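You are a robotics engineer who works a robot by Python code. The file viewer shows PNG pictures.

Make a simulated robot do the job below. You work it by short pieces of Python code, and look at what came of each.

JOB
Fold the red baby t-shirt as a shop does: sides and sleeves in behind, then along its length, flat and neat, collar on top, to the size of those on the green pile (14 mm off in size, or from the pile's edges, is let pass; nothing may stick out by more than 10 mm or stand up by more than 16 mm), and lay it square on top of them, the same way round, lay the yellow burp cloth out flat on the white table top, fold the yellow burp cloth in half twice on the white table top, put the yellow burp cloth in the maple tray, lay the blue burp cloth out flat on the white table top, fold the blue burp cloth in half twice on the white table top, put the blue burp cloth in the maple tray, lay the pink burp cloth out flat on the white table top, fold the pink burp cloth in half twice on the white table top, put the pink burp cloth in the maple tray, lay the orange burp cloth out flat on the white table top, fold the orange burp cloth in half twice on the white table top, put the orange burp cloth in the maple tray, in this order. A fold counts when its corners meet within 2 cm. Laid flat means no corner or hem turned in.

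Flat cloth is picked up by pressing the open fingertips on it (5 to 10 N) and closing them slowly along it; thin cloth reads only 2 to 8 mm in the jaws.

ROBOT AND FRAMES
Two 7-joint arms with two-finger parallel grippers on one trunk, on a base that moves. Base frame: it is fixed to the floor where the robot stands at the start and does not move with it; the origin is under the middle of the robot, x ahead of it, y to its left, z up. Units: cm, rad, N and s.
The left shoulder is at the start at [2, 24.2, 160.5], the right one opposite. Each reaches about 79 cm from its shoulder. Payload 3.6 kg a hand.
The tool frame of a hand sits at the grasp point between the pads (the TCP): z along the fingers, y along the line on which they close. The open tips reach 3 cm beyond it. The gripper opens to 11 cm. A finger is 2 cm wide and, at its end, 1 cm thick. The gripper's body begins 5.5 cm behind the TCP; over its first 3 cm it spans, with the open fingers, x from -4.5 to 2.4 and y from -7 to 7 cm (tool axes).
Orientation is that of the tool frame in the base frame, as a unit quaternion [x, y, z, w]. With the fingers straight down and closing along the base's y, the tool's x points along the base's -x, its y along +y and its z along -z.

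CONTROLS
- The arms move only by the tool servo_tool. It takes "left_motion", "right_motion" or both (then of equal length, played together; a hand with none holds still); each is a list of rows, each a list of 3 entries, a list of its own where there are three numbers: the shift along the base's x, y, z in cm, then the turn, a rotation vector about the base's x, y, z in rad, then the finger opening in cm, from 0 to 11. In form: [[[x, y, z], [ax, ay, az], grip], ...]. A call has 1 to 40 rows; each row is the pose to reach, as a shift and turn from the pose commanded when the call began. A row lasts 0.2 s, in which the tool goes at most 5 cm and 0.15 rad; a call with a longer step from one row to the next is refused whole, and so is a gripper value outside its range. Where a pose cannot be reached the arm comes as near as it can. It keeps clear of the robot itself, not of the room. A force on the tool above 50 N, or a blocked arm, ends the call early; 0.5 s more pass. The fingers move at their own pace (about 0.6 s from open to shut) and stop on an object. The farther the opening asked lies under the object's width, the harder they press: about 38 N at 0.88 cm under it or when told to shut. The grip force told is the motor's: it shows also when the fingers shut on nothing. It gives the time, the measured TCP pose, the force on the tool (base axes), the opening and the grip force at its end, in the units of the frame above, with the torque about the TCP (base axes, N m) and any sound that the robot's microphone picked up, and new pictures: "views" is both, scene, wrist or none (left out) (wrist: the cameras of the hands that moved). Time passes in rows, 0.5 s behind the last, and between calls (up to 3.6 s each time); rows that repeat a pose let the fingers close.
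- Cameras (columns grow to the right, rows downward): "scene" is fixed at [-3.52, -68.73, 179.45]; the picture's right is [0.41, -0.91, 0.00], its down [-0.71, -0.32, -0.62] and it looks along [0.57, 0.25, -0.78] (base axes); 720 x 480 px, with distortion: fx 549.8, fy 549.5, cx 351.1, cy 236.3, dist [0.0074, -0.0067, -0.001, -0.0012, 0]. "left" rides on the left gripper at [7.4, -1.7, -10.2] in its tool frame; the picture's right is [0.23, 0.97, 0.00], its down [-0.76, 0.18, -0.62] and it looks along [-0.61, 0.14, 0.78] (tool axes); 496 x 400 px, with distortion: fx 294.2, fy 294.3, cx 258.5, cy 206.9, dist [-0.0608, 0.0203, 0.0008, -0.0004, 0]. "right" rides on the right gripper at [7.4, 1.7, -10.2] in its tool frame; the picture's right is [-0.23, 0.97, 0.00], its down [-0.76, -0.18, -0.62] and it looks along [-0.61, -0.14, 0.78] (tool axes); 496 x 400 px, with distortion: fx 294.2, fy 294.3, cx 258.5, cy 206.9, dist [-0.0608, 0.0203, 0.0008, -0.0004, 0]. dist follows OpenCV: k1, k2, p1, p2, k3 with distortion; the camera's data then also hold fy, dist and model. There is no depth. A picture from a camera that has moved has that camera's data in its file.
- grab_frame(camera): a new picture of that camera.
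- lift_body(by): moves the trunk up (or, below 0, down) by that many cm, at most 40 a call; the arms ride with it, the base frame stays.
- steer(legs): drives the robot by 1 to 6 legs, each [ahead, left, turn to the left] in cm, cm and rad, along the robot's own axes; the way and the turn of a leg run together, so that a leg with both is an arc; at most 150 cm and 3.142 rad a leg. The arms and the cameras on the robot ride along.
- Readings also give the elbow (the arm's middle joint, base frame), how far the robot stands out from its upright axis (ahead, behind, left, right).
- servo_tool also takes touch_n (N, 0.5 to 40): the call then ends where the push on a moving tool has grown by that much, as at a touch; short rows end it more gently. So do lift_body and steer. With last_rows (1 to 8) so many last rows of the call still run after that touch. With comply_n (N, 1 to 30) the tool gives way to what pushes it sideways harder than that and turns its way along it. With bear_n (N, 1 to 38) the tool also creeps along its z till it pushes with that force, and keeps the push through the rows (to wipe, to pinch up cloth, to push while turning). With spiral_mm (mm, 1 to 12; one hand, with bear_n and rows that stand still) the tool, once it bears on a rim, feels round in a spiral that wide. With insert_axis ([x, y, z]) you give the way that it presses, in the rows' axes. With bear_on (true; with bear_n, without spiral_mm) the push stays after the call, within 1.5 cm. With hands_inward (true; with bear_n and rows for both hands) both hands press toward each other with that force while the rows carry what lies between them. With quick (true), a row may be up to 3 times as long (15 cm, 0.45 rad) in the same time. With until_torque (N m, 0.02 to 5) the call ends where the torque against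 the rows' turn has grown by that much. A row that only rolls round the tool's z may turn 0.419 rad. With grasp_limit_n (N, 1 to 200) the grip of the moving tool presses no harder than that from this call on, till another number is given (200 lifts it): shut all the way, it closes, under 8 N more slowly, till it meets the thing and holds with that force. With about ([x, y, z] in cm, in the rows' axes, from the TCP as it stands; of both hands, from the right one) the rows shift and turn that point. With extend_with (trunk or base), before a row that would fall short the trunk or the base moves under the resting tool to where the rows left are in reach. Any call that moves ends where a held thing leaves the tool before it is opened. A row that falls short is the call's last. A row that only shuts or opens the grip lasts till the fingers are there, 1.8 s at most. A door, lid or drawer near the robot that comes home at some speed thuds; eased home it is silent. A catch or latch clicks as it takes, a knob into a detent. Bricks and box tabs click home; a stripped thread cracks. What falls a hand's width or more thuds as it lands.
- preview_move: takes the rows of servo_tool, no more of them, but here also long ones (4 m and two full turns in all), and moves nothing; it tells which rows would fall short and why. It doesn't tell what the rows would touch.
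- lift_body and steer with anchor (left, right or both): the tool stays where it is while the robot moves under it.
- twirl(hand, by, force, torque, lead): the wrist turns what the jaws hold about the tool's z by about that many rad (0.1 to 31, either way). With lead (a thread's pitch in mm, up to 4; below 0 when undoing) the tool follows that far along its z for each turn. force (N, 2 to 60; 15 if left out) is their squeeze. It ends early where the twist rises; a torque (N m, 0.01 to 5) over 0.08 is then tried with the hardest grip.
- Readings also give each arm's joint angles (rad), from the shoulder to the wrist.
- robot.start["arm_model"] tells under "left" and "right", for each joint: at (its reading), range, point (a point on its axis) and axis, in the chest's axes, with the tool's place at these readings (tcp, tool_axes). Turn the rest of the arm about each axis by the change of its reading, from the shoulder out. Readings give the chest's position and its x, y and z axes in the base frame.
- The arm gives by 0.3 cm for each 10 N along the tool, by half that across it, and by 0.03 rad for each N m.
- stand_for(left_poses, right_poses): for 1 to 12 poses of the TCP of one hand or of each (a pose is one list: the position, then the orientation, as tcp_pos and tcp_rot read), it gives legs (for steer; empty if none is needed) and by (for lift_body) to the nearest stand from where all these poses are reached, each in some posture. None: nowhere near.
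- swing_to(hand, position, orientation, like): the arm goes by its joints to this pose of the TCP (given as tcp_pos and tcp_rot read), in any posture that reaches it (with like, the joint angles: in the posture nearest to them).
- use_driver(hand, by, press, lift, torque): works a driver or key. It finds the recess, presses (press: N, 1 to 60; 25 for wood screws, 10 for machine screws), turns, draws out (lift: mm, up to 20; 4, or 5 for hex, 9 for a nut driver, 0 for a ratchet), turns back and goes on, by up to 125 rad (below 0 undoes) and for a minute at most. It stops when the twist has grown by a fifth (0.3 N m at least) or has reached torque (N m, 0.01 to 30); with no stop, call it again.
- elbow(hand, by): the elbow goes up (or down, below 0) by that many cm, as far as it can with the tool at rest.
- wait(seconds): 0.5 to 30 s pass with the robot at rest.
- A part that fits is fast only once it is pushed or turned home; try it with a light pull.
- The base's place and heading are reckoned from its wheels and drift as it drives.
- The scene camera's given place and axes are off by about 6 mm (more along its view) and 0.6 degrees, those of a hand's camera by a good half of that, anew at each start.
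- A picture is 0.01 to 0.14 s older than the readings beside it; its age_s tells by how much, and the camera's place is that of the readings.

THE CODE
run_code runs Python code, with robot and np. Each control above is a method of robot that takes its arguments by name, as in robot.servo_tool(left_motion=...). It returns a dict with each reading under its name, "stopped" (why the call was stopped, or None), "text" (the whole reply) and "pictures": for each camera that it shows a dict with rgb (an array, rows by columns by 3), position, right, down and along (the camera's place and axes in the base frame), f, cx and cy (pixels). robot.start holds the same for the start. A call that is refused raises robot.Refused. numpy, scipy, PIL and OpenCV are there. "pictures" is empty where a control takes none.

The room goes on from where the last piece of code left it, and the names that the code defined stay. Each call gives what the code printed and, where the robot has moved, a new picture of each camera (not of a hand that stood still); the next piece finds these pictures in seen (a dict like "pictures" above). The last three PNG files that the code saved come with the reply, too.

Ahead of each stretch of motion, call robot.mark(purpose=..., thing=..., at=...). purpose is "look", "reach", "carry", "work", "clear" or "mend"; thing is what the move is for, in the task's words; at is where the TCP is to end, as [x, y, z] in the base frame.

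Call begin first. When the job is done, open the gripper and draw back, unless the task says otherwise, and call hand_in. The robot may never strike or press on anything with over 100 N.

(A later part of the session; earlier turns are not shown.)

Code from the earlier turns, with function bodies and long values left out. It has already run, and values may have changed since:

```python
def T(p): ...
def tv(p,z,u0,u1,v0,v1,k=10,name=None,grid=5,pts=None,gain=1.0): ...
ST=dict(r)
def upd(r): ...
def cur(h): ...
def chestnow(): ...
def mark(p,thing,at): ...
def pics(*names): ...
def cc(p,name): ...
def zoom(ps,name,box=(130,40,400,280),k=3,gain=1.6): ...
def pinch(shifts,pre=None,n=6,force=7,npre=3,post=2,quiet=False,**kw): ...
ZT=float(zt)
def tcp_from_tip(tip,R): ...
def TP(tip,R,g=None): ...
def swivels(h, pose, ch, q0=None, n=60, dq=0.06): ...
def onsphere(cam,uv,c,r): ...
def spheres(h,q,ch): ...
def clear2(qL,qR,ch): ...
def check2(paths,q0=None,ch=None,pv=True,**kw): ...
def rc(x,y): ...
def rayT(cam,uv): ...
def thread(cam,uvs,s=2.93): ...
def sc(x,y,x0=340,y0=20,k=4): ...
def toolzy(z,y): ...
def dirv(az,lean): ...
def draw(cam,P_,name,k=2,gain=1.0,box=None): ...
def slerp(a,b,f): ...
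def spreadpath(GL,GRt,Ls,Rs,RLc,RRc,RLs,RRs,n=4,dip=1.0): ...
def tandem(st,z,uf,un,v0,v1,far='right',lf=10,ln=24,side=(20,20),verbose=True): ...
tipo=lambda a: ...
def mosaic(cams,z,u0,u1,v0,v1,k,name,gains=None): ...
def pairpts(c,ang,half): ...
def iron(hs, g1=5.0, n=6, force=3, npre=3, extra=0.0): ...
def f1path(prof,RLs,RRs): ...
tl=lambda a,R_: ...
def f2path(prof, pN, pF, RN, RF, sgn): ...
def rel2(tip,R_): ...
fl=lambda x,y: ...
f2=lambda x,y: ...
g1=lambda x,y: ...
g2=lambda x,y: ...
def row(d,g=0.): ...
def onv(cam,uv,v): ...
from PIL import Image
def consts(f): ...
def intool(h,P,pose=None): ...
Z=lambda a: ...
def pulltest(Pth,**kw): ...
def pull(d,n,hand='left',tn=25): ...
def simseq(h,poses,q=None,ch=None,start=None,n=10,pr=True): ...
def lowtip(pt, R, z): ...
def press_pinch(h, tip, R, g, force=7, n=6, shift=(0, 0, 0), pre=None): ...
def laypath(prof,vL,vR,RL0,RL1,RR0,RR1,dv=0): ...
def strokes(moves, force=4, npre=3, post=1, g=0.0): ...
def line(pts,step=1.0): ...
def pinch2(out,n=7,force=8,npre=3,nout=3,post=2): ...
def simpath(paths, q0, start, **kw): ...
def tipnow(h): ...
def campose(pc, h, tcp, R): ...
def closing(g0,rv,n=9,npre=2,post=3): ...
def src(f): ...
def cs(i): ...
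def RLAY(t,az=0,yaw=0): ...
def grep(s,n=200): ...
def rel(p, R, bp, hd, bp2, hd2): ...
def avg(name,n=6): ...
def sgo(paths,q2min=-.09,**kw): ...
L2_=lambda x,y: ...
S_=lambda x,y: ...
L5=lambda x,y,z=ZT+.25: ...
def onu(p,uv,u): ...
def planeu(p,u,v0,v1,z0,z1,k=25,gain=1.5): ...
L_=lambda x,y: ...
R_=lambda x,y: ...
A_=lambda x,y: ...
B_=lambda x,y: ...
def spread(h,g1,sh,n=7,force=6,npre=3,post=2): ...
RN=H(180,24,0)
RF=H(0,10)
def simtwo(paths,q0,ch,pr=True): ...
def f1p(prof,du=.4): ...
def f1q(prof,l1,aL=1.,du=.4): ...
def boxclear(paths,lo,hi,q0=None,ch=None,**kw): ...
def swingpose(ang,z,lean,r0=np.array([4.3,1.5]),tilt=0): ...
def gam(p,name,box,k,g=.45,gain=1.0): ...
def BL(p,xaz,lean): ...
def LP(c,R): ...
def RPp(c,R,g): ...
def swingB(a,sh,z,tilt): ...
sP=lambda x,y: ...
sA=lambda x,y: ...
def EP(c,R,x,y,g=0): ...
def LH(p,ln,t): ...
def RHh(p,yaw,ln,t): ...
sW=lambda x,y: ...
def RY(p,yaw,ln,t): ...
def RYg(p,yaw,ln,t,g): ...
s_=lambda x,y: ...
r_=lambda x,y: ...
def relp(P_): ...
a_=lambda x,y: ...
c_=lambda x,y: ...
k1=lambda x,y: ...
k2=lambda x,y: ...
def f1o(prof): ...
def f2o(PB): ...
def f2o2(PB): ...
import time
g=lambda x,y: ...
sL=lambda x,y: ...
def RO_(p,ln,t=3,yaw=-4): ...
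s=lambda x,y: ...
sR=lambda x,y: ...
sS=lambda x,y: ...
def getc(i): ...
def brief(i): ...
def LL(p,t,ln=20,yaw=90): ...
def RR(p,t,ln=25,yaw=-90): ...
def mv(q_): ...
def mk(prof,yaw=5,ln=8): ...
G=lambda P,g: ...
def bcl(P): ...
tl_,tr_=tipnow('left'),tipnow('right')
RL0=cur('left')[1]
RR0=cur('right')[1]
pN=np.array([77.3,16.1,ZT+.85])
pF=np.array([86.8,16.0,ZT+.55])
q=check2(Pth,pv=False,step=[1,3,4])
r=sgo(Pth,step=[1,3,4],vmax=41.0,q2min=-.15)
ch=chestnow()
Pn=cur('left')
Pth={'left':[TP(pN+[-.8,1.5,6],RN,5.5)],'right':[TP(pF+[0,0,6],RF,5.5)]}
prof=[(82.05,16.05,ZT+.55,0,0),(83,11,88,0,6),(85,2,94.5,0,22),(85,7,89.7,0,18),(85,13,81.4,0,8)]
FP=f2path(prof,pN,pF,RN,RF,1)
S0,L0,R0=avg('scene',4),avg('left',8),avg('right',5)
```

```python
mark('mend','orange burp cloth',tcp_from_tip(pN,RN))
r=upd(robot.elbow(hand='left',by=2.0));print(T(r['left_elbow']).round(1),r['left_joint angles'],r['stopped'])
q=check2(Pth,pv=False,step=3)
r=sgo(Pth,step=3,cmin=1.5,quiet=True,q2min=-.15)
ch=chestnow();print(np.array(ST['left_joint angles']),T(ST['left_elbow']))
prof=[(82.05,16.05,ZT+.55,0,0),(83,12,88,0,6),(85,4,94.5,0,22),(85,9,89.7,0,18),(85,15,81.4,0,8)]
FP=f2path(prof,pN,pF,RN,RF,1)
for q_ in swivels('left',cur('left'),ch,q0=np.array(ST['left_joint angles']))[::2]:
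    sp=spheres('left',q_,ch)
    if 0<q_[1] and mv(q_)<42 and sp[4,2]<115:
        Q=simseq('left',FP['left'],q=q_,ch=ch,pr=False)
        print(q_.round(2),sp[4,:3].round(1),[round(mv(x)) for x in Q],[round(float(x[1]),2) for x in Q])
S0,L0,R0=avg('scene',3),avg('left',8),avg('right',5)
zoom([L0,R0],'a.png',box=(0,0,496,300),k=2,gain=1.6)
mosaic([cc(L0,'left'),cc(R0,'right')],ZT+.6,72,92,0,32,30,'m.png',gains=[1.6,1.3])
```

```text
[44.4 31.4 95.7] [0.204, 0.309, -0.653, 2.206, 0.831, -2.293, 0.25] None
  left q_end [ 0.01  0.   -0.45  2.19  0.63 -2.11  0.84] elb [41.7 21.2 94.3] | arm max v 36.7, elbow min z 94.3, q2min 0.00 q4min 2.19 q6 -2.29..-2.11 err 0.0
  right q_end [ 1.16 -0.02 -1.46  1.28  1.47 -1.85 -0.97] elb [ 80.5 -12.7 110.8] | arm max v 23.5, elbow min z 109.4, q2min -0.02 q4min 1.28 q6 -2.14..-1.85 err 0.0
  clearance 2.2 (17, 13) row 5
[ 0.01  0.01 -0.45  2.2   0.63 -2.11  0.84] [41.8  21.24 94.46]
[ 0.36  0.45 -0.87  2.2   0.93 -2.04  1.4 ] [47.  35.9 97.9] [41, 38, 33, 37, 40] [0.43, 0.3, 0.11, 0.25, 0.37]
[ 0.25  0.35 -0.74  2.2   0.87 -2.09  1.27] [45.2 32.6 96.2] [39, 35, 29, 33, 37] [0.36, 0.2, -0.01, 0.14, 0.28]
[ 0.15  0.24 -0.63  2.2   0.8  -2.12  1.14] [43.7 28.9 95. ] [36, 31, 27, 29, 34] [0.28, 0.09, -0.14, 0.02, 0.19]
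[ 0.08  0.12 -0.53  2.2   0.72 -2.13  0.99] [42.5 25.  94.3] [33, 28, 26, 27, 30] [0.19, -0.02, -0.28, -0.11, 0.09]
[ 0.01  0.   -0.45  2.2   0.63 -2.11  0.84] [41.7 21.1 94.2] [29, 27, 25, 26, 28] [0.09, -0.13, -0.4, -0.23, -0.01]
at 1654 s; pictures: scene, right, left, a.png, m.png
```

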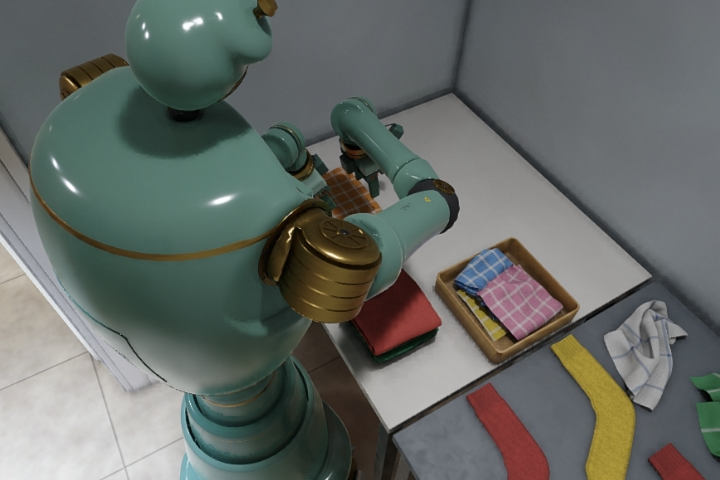

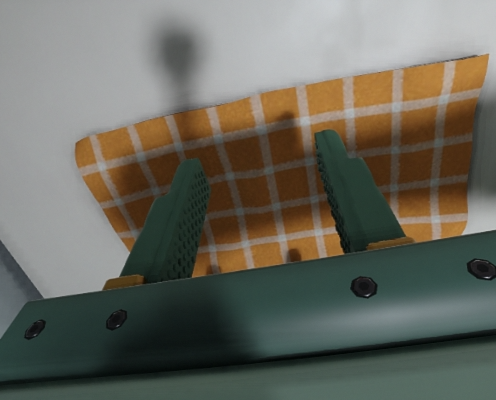

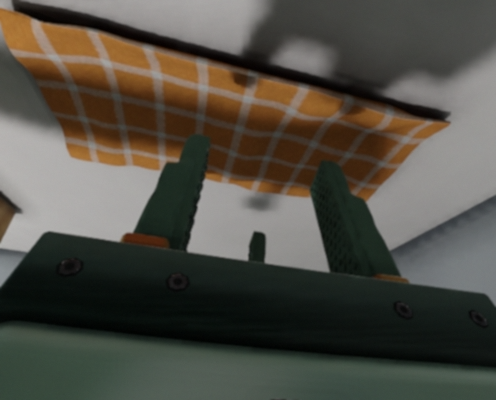

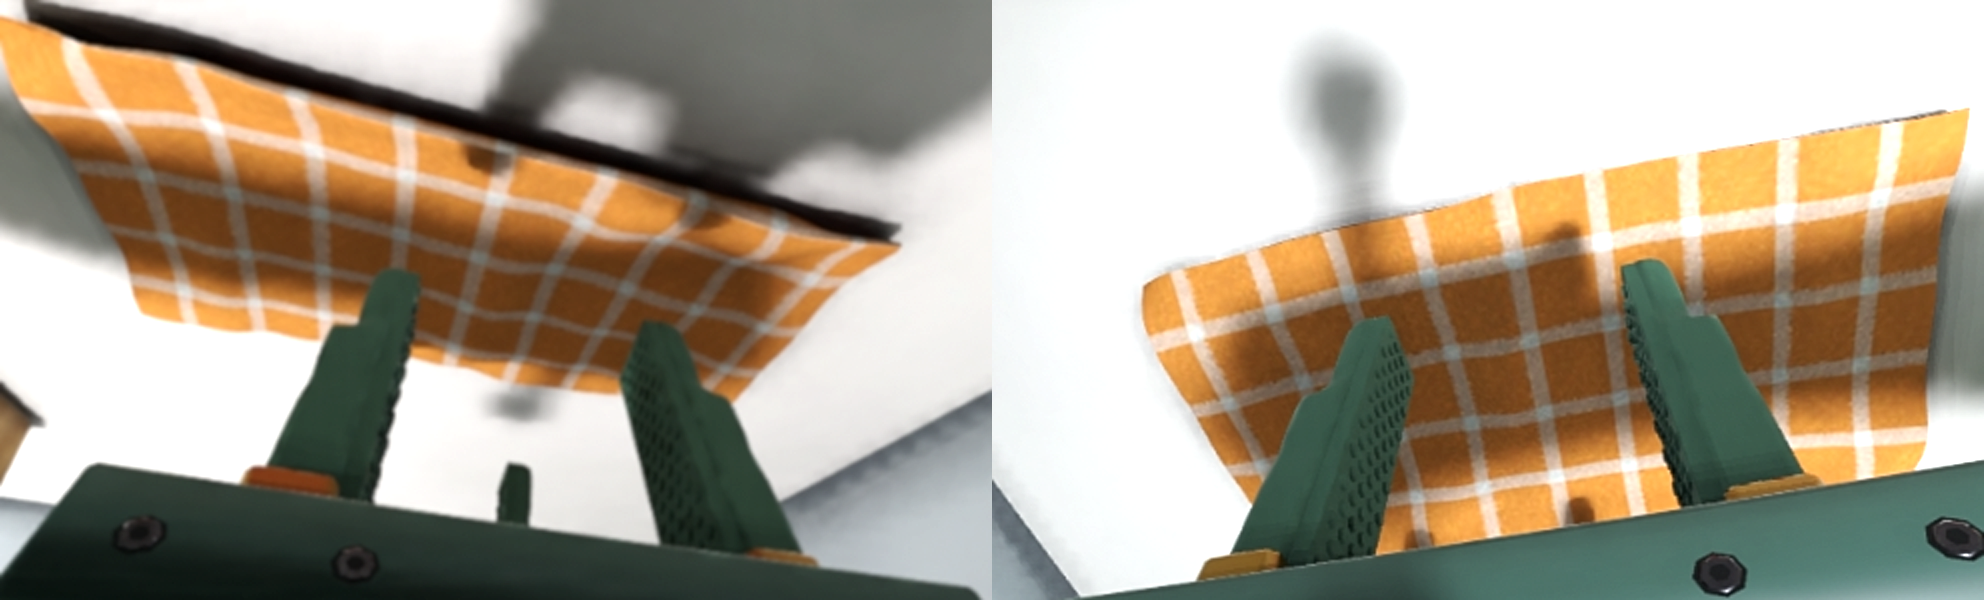

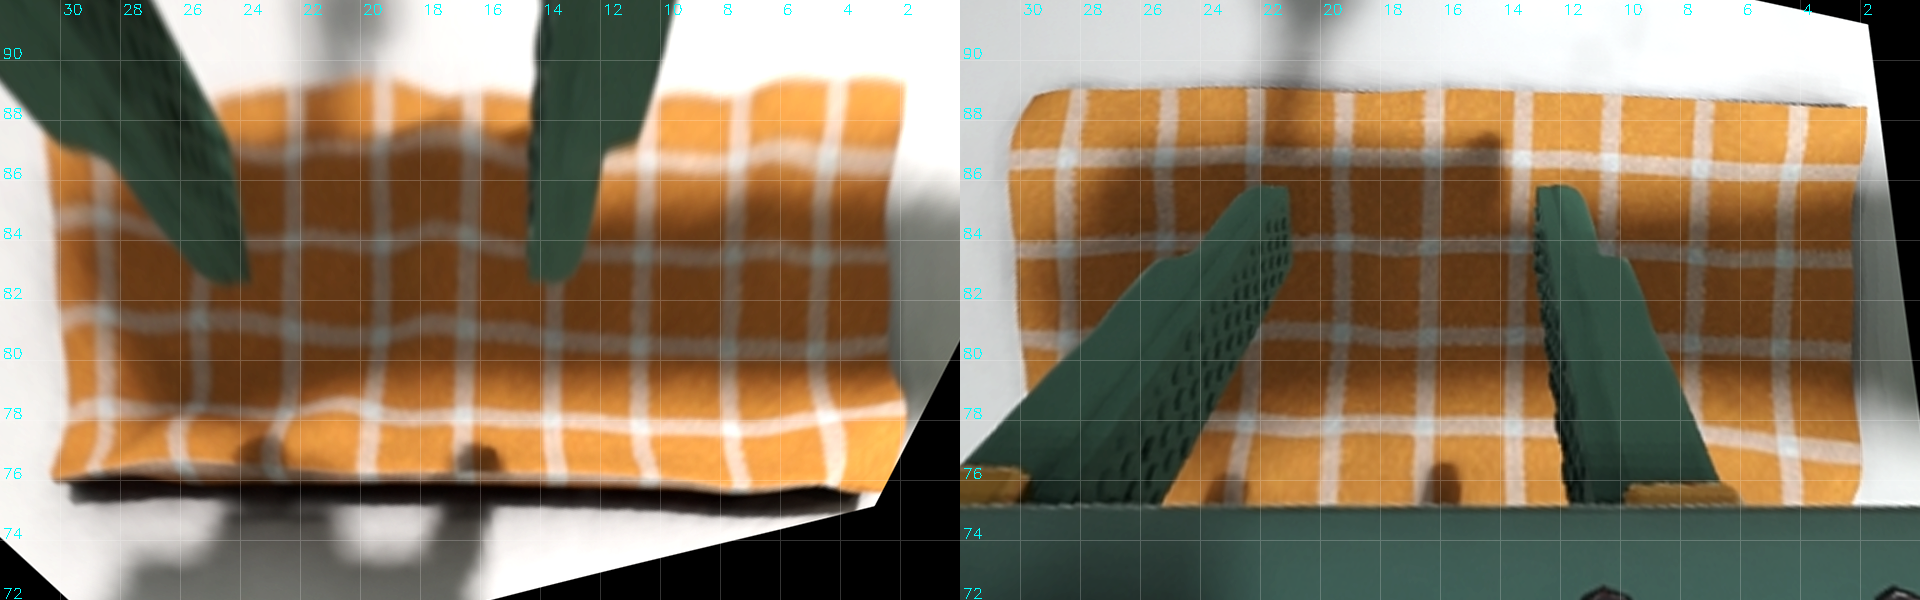

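```python
r=upd(robot.elbow(hand='left',by=1.8));print(T(r['left_elbow']).round(1),r['left_joint angles'],r['stopped'])
pN=np.array([77.2,16.0,ZT+.85]);pF=np.array([86.5,15.9,ZT+.55])
Pth={'left':[TP(pN+[-.2,0,1.8],RN,5.5),TP(pN,RN,5.5)],'right':[TP(pF+[0,0,1.8],RF,5.5),TP(pF,RF,5.5)]}
check2(Pth,pv=False,step=[2.5,1.3])
r=sgo(Pth,step=[2.5,1.3],cmin=1.2,quiet=True)
P0=[avg('left',5),avg('right',12)];print(tipnow('left'),tipnow('right'))
gam(P0[1],'a.png',(0,20,496,260),3.6,g=.55)
Image.fromarray(np.hstack([tv(cc(P0[0],'left'),ZT+.6,73,83,10,22,60,None,grid=1,gain=1.7),tv(cc(P0[1],'right'),ZT+.5,82,92,10,22,60,None,grid=1,gain=1.4)])).save('m.png')
```

```text
[44.7 31.5 95.6] [0.216, 0.316, -0.709, 2.199, 0.846, -2.098, 1.232] None
  left q_end [ 0.22  0.33 -0.82  2.01  0.66 -1.81  1.16] elb [44.5 31.7 95.8] | arm max v 37.7, elbow min z 95.7, q2min 0.32 q4min 2.01 q6 -2.06..-1.81 err 0.0
  right q_end [ 1.07 -0.06 -1.5   1.13  1.32 -1.68 -1.09] elb [ 78.6 -12.1 108.3] | arm max v 23.6, elbow min z 108.3, q2min -0.06 q4min 1.13 q6 -1.84..-1.68 err 0.0
  clearance 2.4 (19, 13) row 5
[77.   16.21 80.8 ] [86.51 15.92 80.43]
at 1657 s; pictures: scene, right, left, a.png, m.png
```

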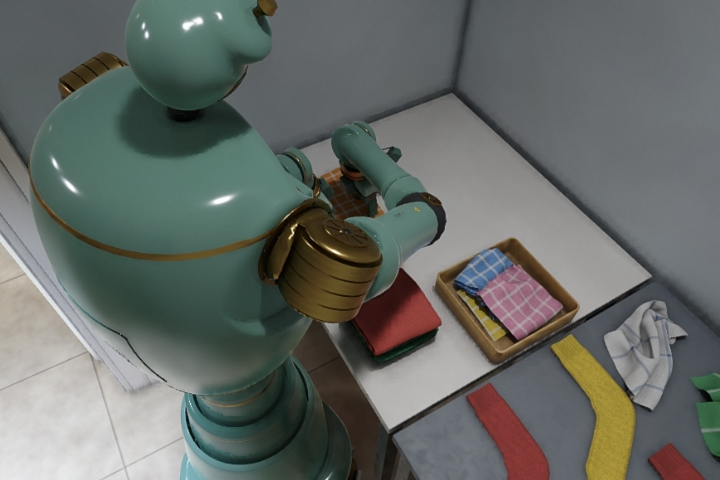

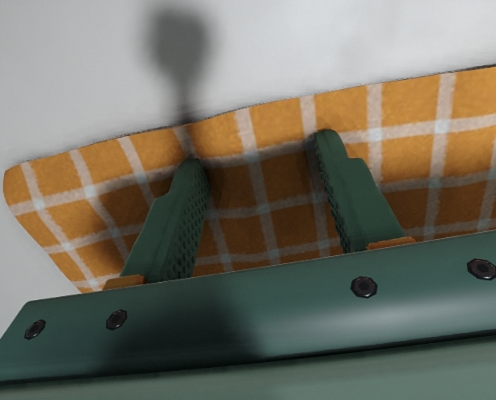

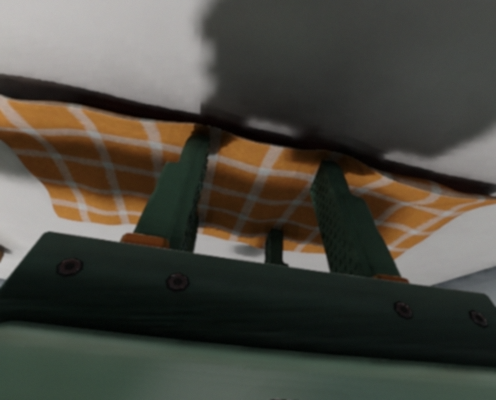

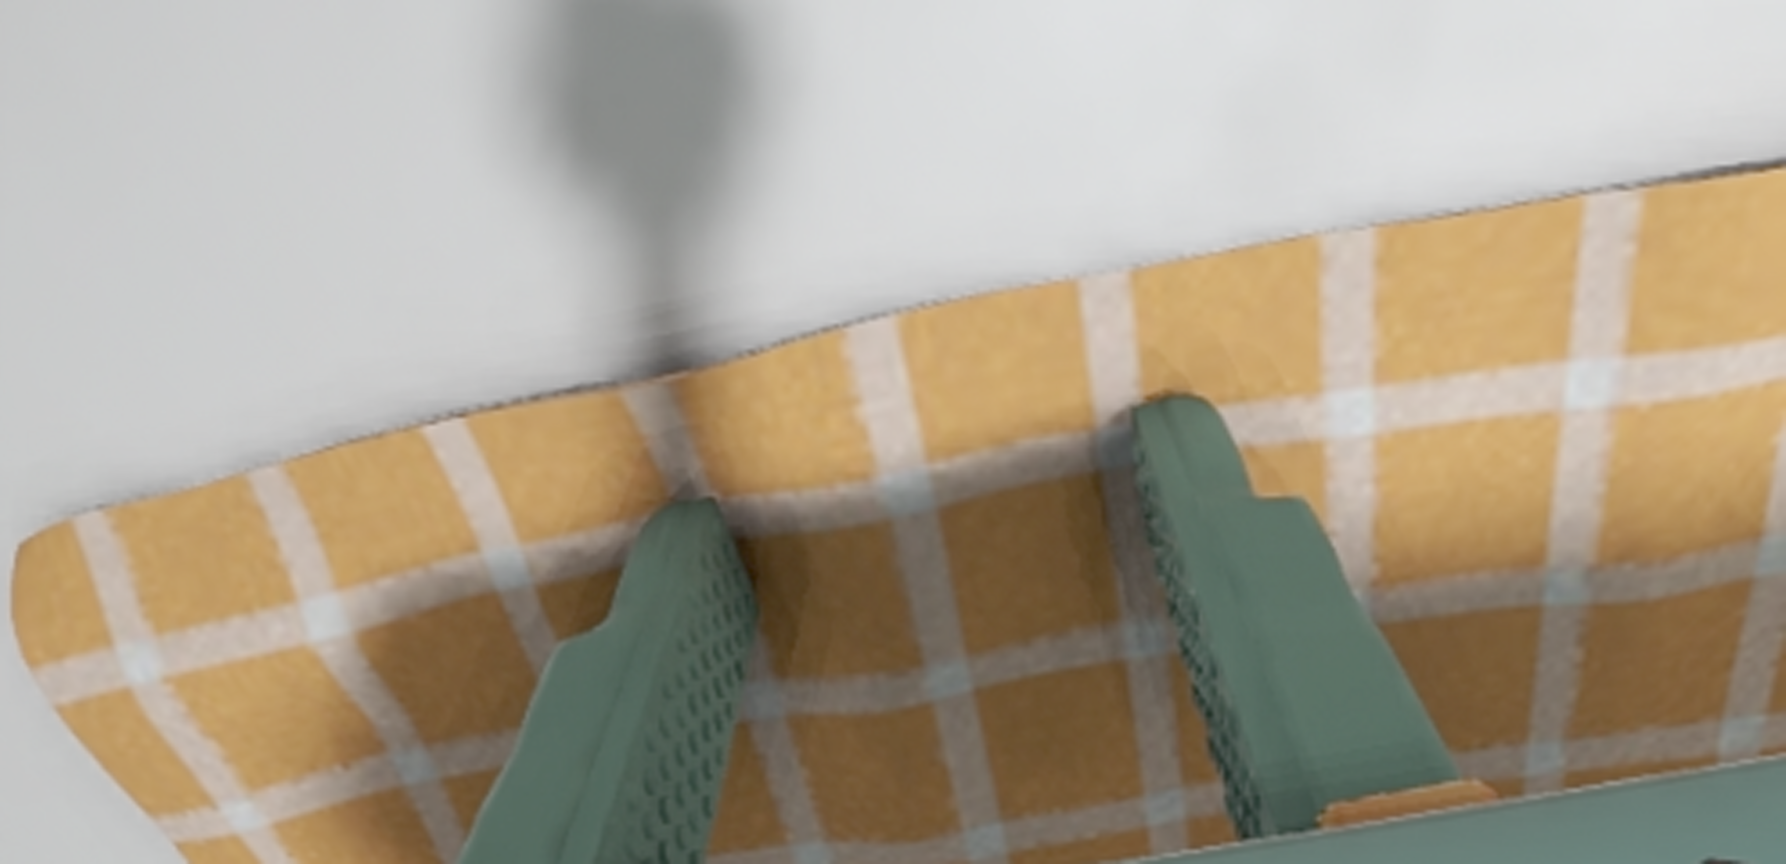

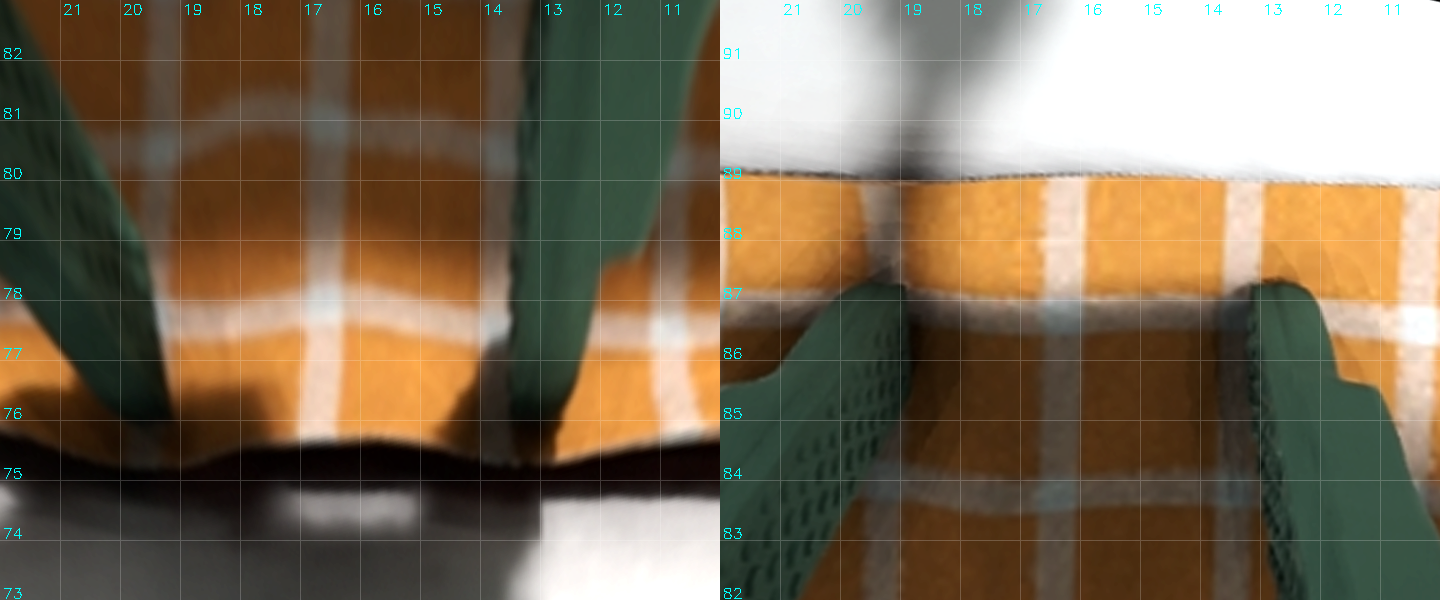

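```python
r=pinch({'left':[0,0,0],'right':[0,0,0]},n=11,force=10.5)
P1_=pics('left','right')
pF=tipnow('right')+[0,0,.05];pN=tipnow('left')+[0,0,.05];c0=(pN+pF)/2;uc=c0[0]
Pth=f2path([(c0[0],c0[1],pF[2]+.35,0,0),(c0[0],c0[1]-.1,pF[2]+1.3,0,0),(c0[0]+.1,c0[1]-.5,84.3,0,2)],pN,pF,RN,RF,1)
r=sgo(Pth,step=[.15,.5,1.2],cmin=1.2)
P=[avg('left',4),avg('right',8)];zoom(P,'b.png',box=(0,20,496,300),k=2,gain=1.6);gam(P[1],'a.png',(130,70,380,220),5,g=.55)
```

```text
t=1660.9 stopped: None
  > stops so far: 4, the hardest at 51 N
  left [75.99 16.05 83.34] z [ 0.41  0.   -0.91] F [ 1.    0.49 12.  ] op 0.31 25.9 elb [44.4  31.67 95.61] q [ 0.21  0.33 -0.81  2.    0.65 -1.78  1.14]
  right [85.96 15.94 83.39] z [ 0.17  0.01 -0.98] F [-0.84 -0.37 10.  ] op 0.43 28.9 elb [ 78.48 -12.14 108.2 ] q [ 1.06 -0.06 -1.5   1.13  1.31 -1.67 -1.09]
t=1663.3 stopped: None
  > stops so far: 4, the hardest at 51 N
  left [76.23 15.83 86.77] z [ 0.4  -0.03 -0.92] F [ 1.16 -0.39 -0.1 ] op 0.31 26.6 elb [44.71 30.65 95.68] q [ 0.22  0.29 -0.75  2.09  0.77 -1.95  1.18]
  right [86.15 15.58 86.77] z [ 0.17 -0.04 -0.98] F [ 0.16 -0.38 -0.8 ] op 0.43 28.9 elb [ 79.71 -12.14 109.59] q [ 1.12 -0.04 -1.48  1.2   1.43 -1.83 -1.01]
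at 1663 s; pictures: scene, right, left, b.png, a.png
```

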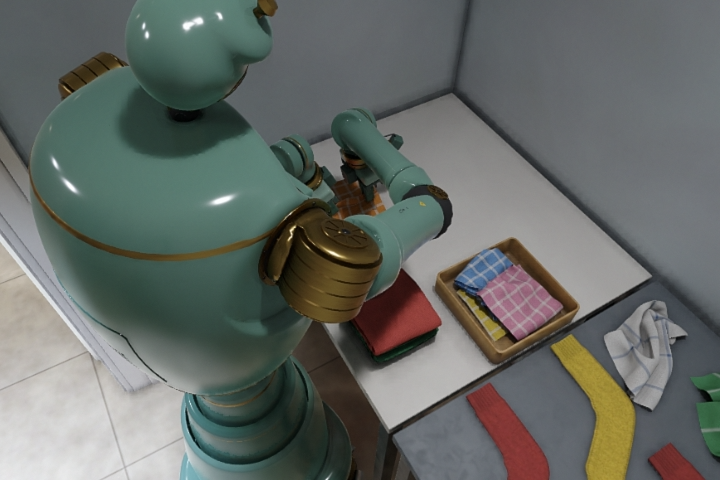

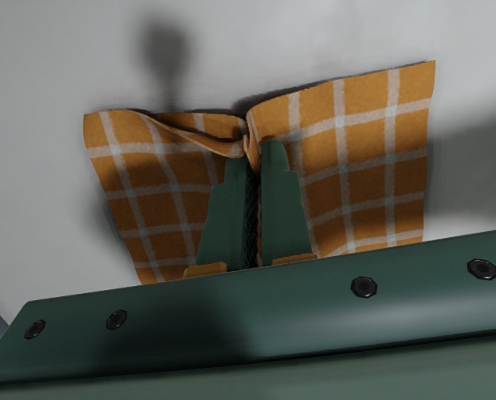

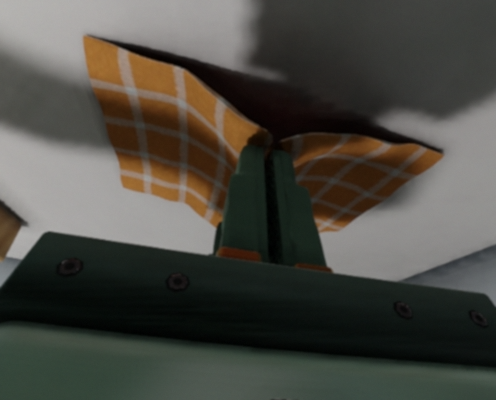

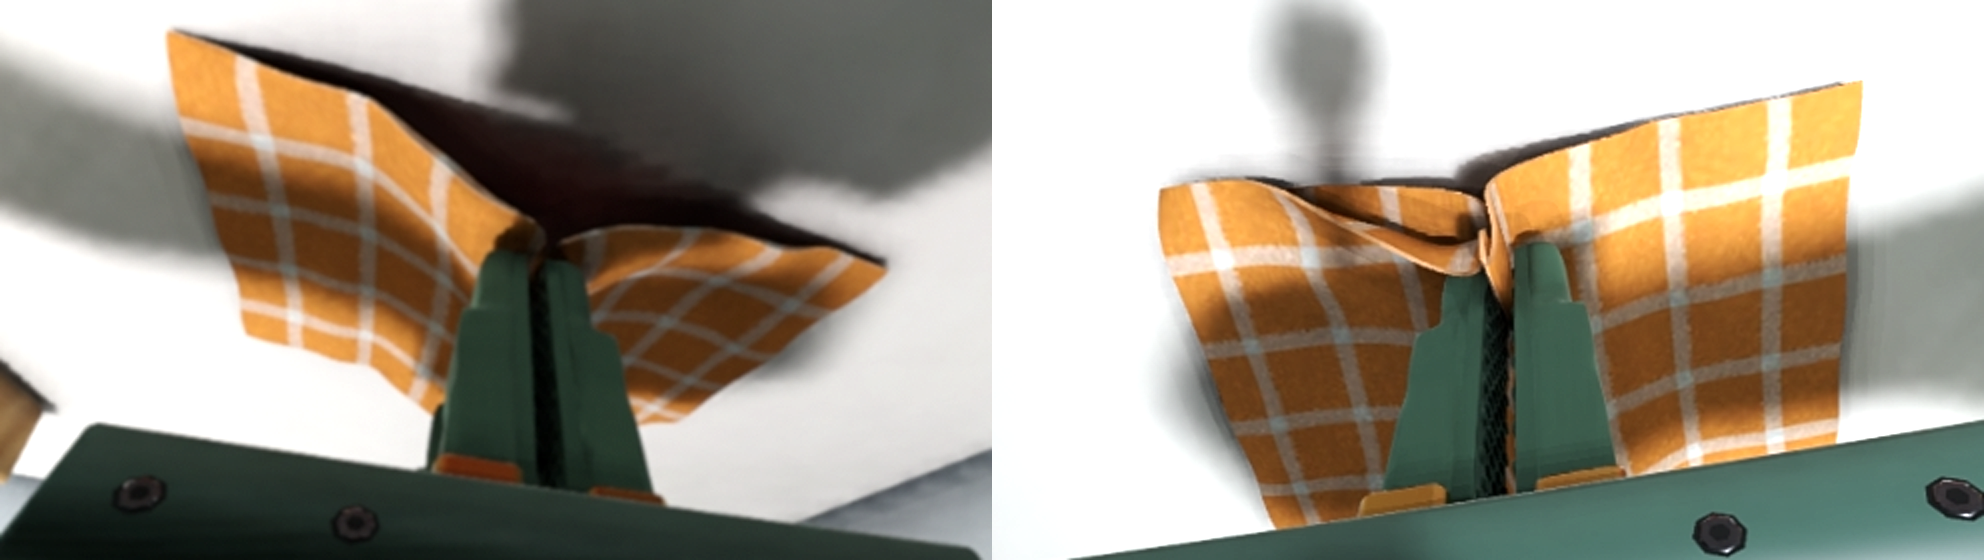

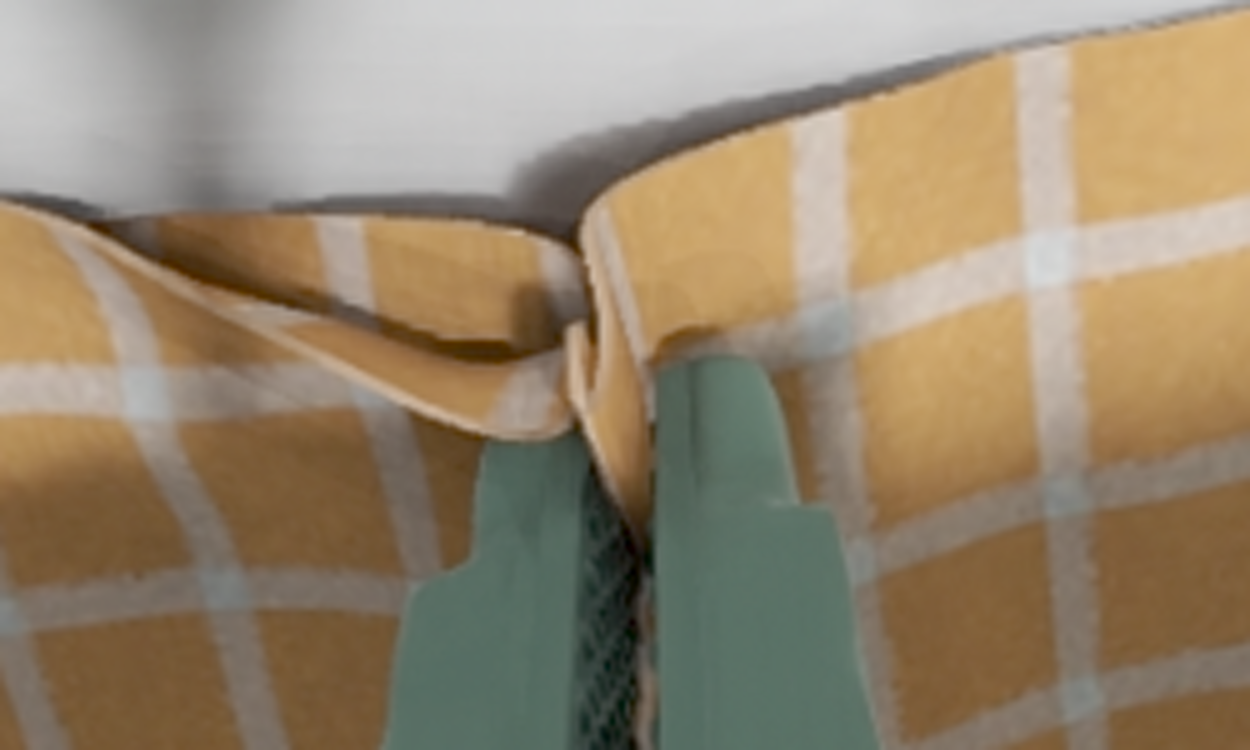

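```python
Pth=f2path([(uc+.4,14,87.5,0,6),(uc+1.4,10.5,91.3,0,12),(uc+3,6,95,0,20)],pN,pF,RN,RF,1);check2(Pth,pv=False)
r=sgo(Pth,step=1.8,cmin=1.2,q2min=-.15)
r=robot.wait(seconds=.5)
S0,L0,R0=avg('scene',8),avg('left',8),avg('right',8)
zoom([L0,R0],'b.png',box=(40,0,460,300),k=2.3,gain=1.7);gam(R0,'a.png',(130,20,360,220),5,g=.55);zoom([S0],'c.png',box=(340,140,460,250),k=8,gain=1.9)
```

```text
left q_end [ 0.32 -0.03 -0.65  2.16  1.1  -2.3   1.43] elb [50.9 22.3 95.7] | arm max v 36.4, elbow min z 95.2, q2min -0.03 q4min 2.12 q6 -2.30..-2.00 err 0.0
  right q_end [ 1.41  0.11 -1.56  1.43  2.06 -2.38 -0.67] elb [ 84.4 -15.5 117.7] | arm max v 23.2, elbow min z 110.3, q2min -0.04 q4min 1.23 q6 -2.38..-1.89 err 0.0
  clearance 2.3 (19, 13) row 0
t=1666.2 stopped: None
  > stops so far: 4, the hardest at 51 N
  left [79.01  6.91 97.74] z [ 0.4  -0.32 -0.86] F [-0.32 -0.24 -0.5 ] op 0.3 25.8 elb [51.09 22.42 95.88] q [ 0.32 -0.02 -0.65  2.16  1.12 -2.3   1.44]
  right [88.95  7.04 97.82] z [ 0.18 -0.34 -0.92] F [-0.42  0.56 -0.3 ] op 0.45 28.4 elb [ 84.68 -15.18 118.28] q [ 1.43  0.1  -1.59  1.43  2.06 -2.35 -0.68]
at 1667 s; pictures: scene, right, left, b.png, a.png, c.png
```

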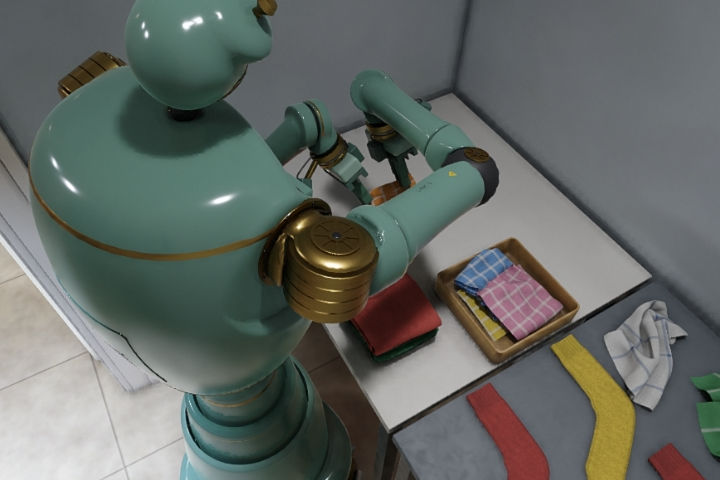

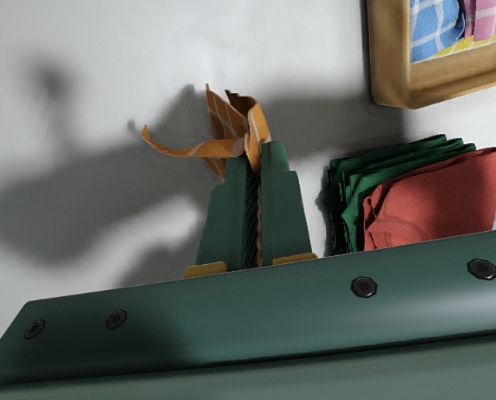

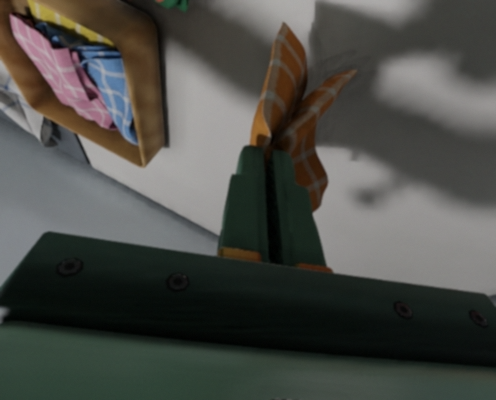

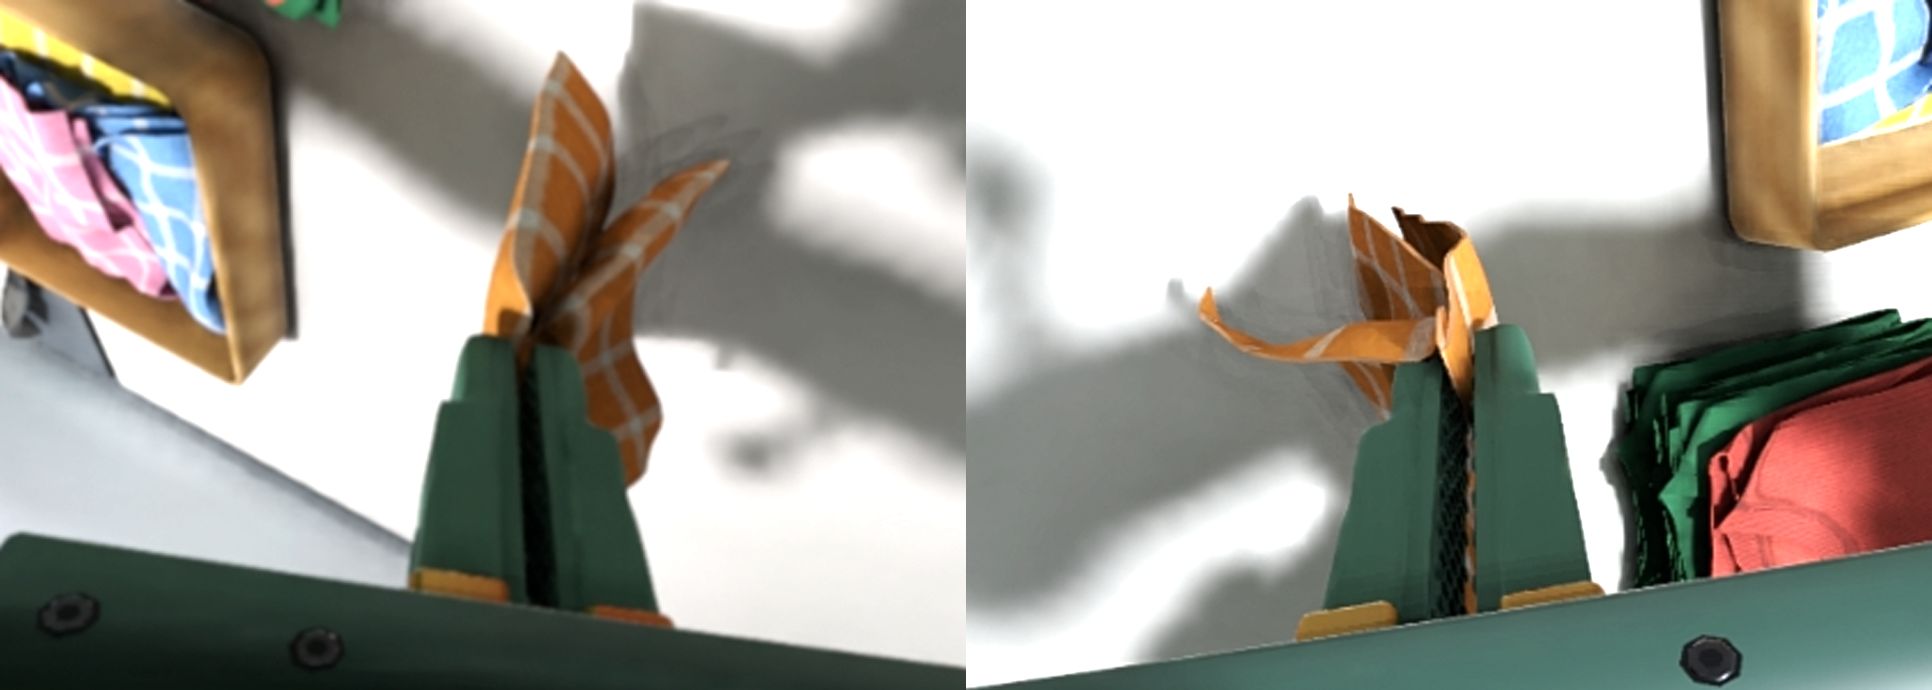

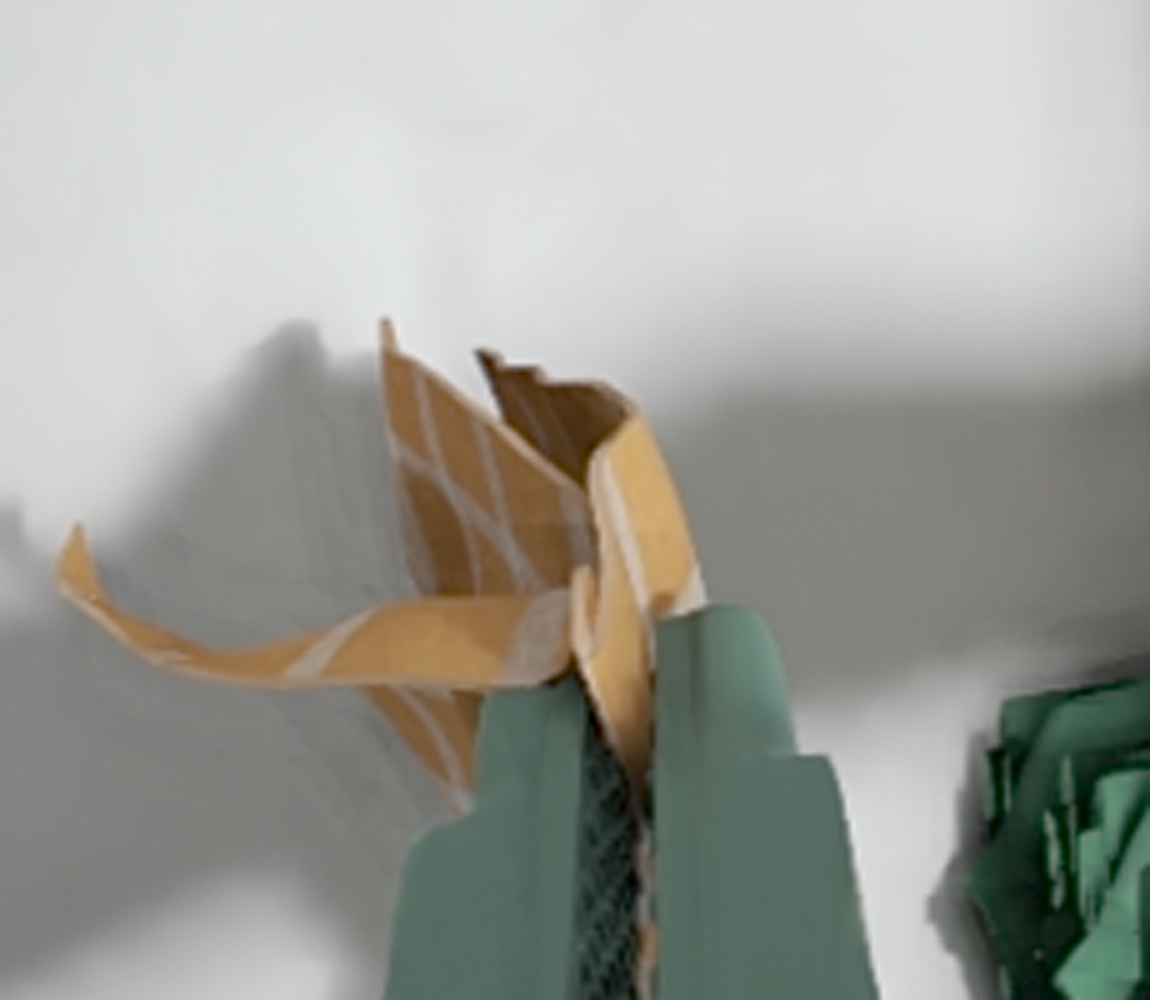

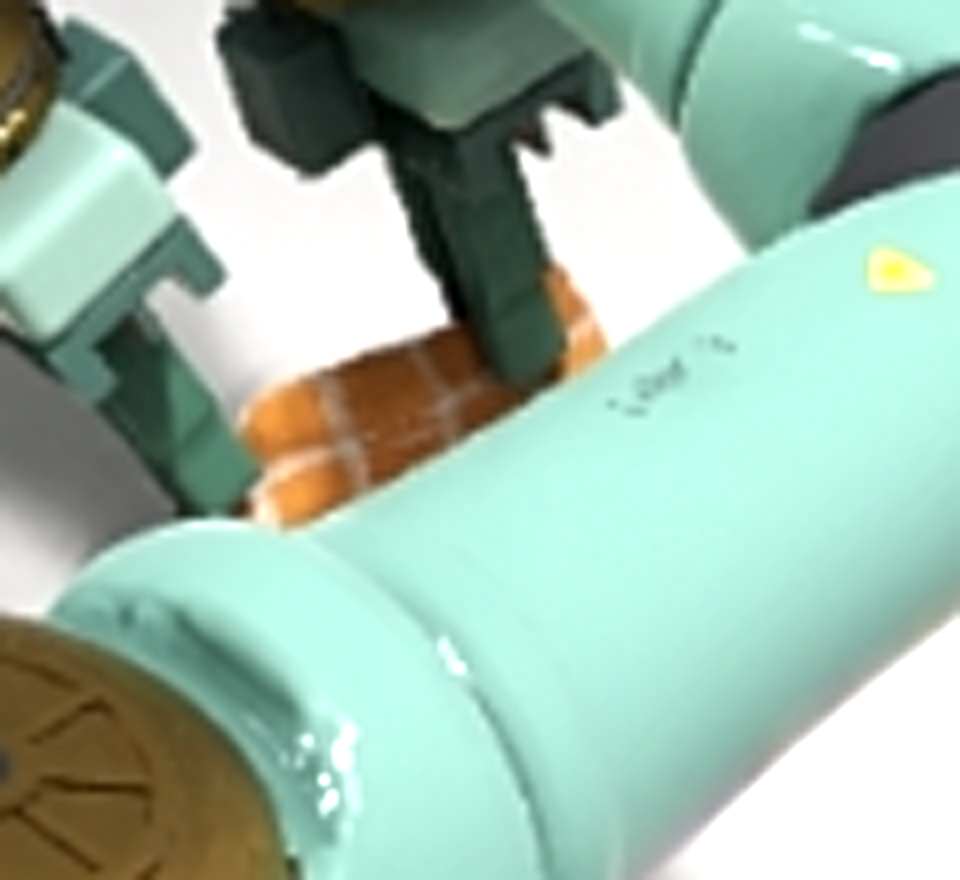

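```python
uN,uF=tipnow('left')[0]-1.5,tipnow('right')[0]-1.5;print(uN,uF,pF[0]-pN[0]);uF=uN+(pF[0]-pN[0])-.05
PA=[(12,95.3,95.2,2,2,0),(19,95.2,95.1,-20,-20,0),(25,94.8,94.7,-38,-38,0)]
PB=[(23.6,93.0,93.3,-39,-39,0),(22,92.2,92.9,-39,-39,0),(19.5,92.2,92.6,-38,-38,0),(16.5,91.5,91.7,-36,-37,1),(13.5,89.6,89.8,-31,-33,2)]
PC=[(10.8,86.9,87.3,-23,-27,3),(8.8,84,84.4,-17,-22,2),(7.6,82.2,82.2,-14,-19,1),(7.0,81.6,81.5,-14,-18,0)]
q=check2(f2o2(PA),pv=False,step=2.5);q2_=check2(f2o2(PB),q0=q,pv=False);check2(f2o2(PC),q0=q2_,pv=False)
```

```text
78.7221368323104 87.97203141019249 9.246514394819883
  left q_end [ 0.36  0.17 -0.82  2.16  0.79 -2.86  1.37] elb [50.2 28.2 96.1] | arm max v 34.2, elbow min z 95.6, q2min -0.02 q4min 2.16 q6 -2.86..-2.36 err 1.1
  right q_end [ 0.99  0.08 -1.16  1.5   1.1  -1.33 -1.2 ] elb [ 79.6 -16.5 107.1] | arm max v 26.4, elbow min z 107.1, q2min 0.08 q4min 1.44 q6 -2.33..-1.33 err 0.0
  clearance 2.3 (13, 19) row 0
  left q_end [ 0.35  0.02 -1.04  1.95  0.6  -2.65  1.48] elb [50.9 23.  95.7] | arm max v 33.7, elbow min z 95.3, q2min -0.15 q4min 1.95 q6 -2.77..-2.43 err 0.0
  right q_end [ 0.72  0.3  -0.96  1.78  1.09 -1.51 -1.31] elb [ 75.8 -25.3 101.8] | arm max v 26.3, elbow min z 101.8, q2min -0.13 q4min 1.27 q6 -2.59..-1.43 err 0.0
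  clearance 2.3 (13, 19) row 0
  left q_end [ 0.39  0.05 -1.14  1.77  0.57 -2.16  1.5 ] elb [51.6 24.  96. ] | arm max v 30.7, elbow min z 95.4, q2min -0.10 q4min 1.77 q6 -2.49..-2.16 err 0.0
  right q_end [ 0.45  0.18 -0.72  1.68  0.93 -1.78 -1.51] elb [ 69.  -23.8  97.3] | arm max v 18.3, elbow min z 97.3, q2min -0.07 q4min 1.44 q6 -2.86..-1.78 err 2.6
  clearance 0.4 (13, 19) row 0
at 1667 s; pictures: none, as the robot has not moved
```

```python
uN=80.2;uF=uN+9.2
PA=[(12,95.3,95.2,2,2,1),(18,95.2,95.1,-17,-17,3),(23,94.8,94.7,-31,-31,5)]
PB=[(21.8,93.0,93.2,-32,-32,5),(20.4,92.2,92.7,-32,-32,5),(18,92.0,92.4,-32,-32,5),(15.3,91.2,91.4,-30,-30,5),(12.6,89.3,89.5,-27,-27,4)]
PC=[(10.2,86.7,87,-22,-22,4),(8.4,84,84.2,-17,-18,3),(7.3,82.2,82.2,-14,-15,2),(6.8,81.6,81.5,-14,-14,1)]
ch=chestnow();PP=f2o2(PA+PB+PC)
Q=simseq('left',PP['left'],pr=False);print([round(float(x[1]),2) for x in Q],[round(float(x[5]),2) for x in Q],[round(mv(x)) for x in Q])
Q=simseq('right',PP['right'],pr=False);print([round(float(x[5]),2) for x in Q],[round(float(spheres('right',x,ch)[4,2])) for x in Q])
for q_ in swivels('right',cur('right'),ch,q0=np.array(ST['right_joint angles']))[::3]:
    sp=spheres('right',q_,ch)
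    if 112<sp[4,2]<135 and q_[1]>-.1:
        Q=simseq('right',PP['right'],q=q_,pr=False);print(q_.round(2),sp[4,:3].round(0),min(x[5] for x in Q).round(2),min(x[1] for x in Q).round(2),spheres('right',Q[-1],ch)[4,:3].round(0))
```

```text
[-0.0, 0.09, 0.26, 0.27, 0.24, 0.17, 0.12, 0.08, 0.09, 0.1, 0.1, 0.08] [-2.63, -2.77, -2.73, -2.67, -2.66, -2.7, -2.68, -2.6, -2.43, -2.26, -2.15, -2.14] [29, 32, 38, 38, 37, 35, 33, 32, 32, 33, 33, 32]
[-2.12, -1.78, -1.46, -1.41, -1.41, -1.41, -1.44, -1.45, -1.5, -1.51, -1.51, -1.51] [115, 111, 109, 108, 107, 107, 107, 107, 106, 106, 105, 105]
[ 1.81 -0.01 -2.1   1.43  2.19 -1.72 -0.97] [ 84. -12. 129.] -1.47 0.06 [ 86. -23. 117.]
[ 1.67  0.05 -1.91  1.43  2.12 -1.95 -0.86] [ 85. -14. 125.] -1.71 0.11 [ 84. -25. 113.]
[ 1.52  0.09 -1.72  1.43  2.07 -2.19 -0.75] [ 85. -15. 121.] -1.95 0.12 [ 81. -26. 108.]
[ 1.38  0.1  -1.53  1.43  2.06 -2.44 -0.64] [ 84. -15. 117.] -2.21 0.06 [ 78. -26. 104.]
[ 1.26  0.08 -1.37  1.43  2.1  -2.7  -0.5 ] [ 83. -15. 114.] -2.51 -0.04 [ 74. -25. 101.]
at 1667 s; pictures: none, as the robot has not moved
```

```python
mark('mend','orange burp cloth',[79,7,84])
r=sgo(f2o2(PA),step=2.2,cmin=1.2,q2min=-.15,quiet=True)
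r=robot.wait(seconds=.5)
A0=pics('left','right')
r=sgo(f2o2(PB),step=1.5,cmin=1.2,q2min=-.15)
S0,L0,R0=avg('scene',4),avg('left',5),avg('right',6)
zoom(A0,'c.png',box=(40,0,460,300),k=2,gain=1.7);zoom([L0,R0],'b.png',box=(40,0,460,300),k=2.3,gain=1.7);gam(R0,'a.png',(130,30,360,220),5,g=.55)
```

```text
left q_end [ 0.47  0.27 -0.91  2.19  0.91 -2.74  1.49] elb [52.1 31.7 97.7] | arm max v 37.7, elbow min z 95.8, q2min -0.02 q4min 2.17 q6 -2.78..-2.35 err 0.0
  right q_end [ 1.06  0.08 -1.17  1.46  1.21 -1.47 -1.18] elb [ 80.6 -16.2 108.7] | arm max v 24.7, elbow min z 108.7, q2min 0.08 q4min 1.43 q6 -2.33..-1.47 err 0.0
  clearance 2.3 (13, 19) row 0
Traceback (most recent call last):
  File "code811", line 2, in <module>
    r=sgo(f2o2(PA),step=2.2,cmin=1.2,q2min=-.15,quiet=True)
  File "code463", line 8, in sgo
    return _sgo(paths,**kw)
  File "code304", line 22, in sgo
    check2(paths,pv=False,**pk);raise RuntimeError('not moved: '+'; '.join(bad))
                                ^^^^^^^^^^^^^^^^^^^^^^^^^^^^^^^^^^^^^^^^^^^^^^^^
RuntimeError: not moved: left joint margin [1.48 0.38 1.66 0.32 1.72 0.09 1.47]
at 1667 s; pictures: scene
```

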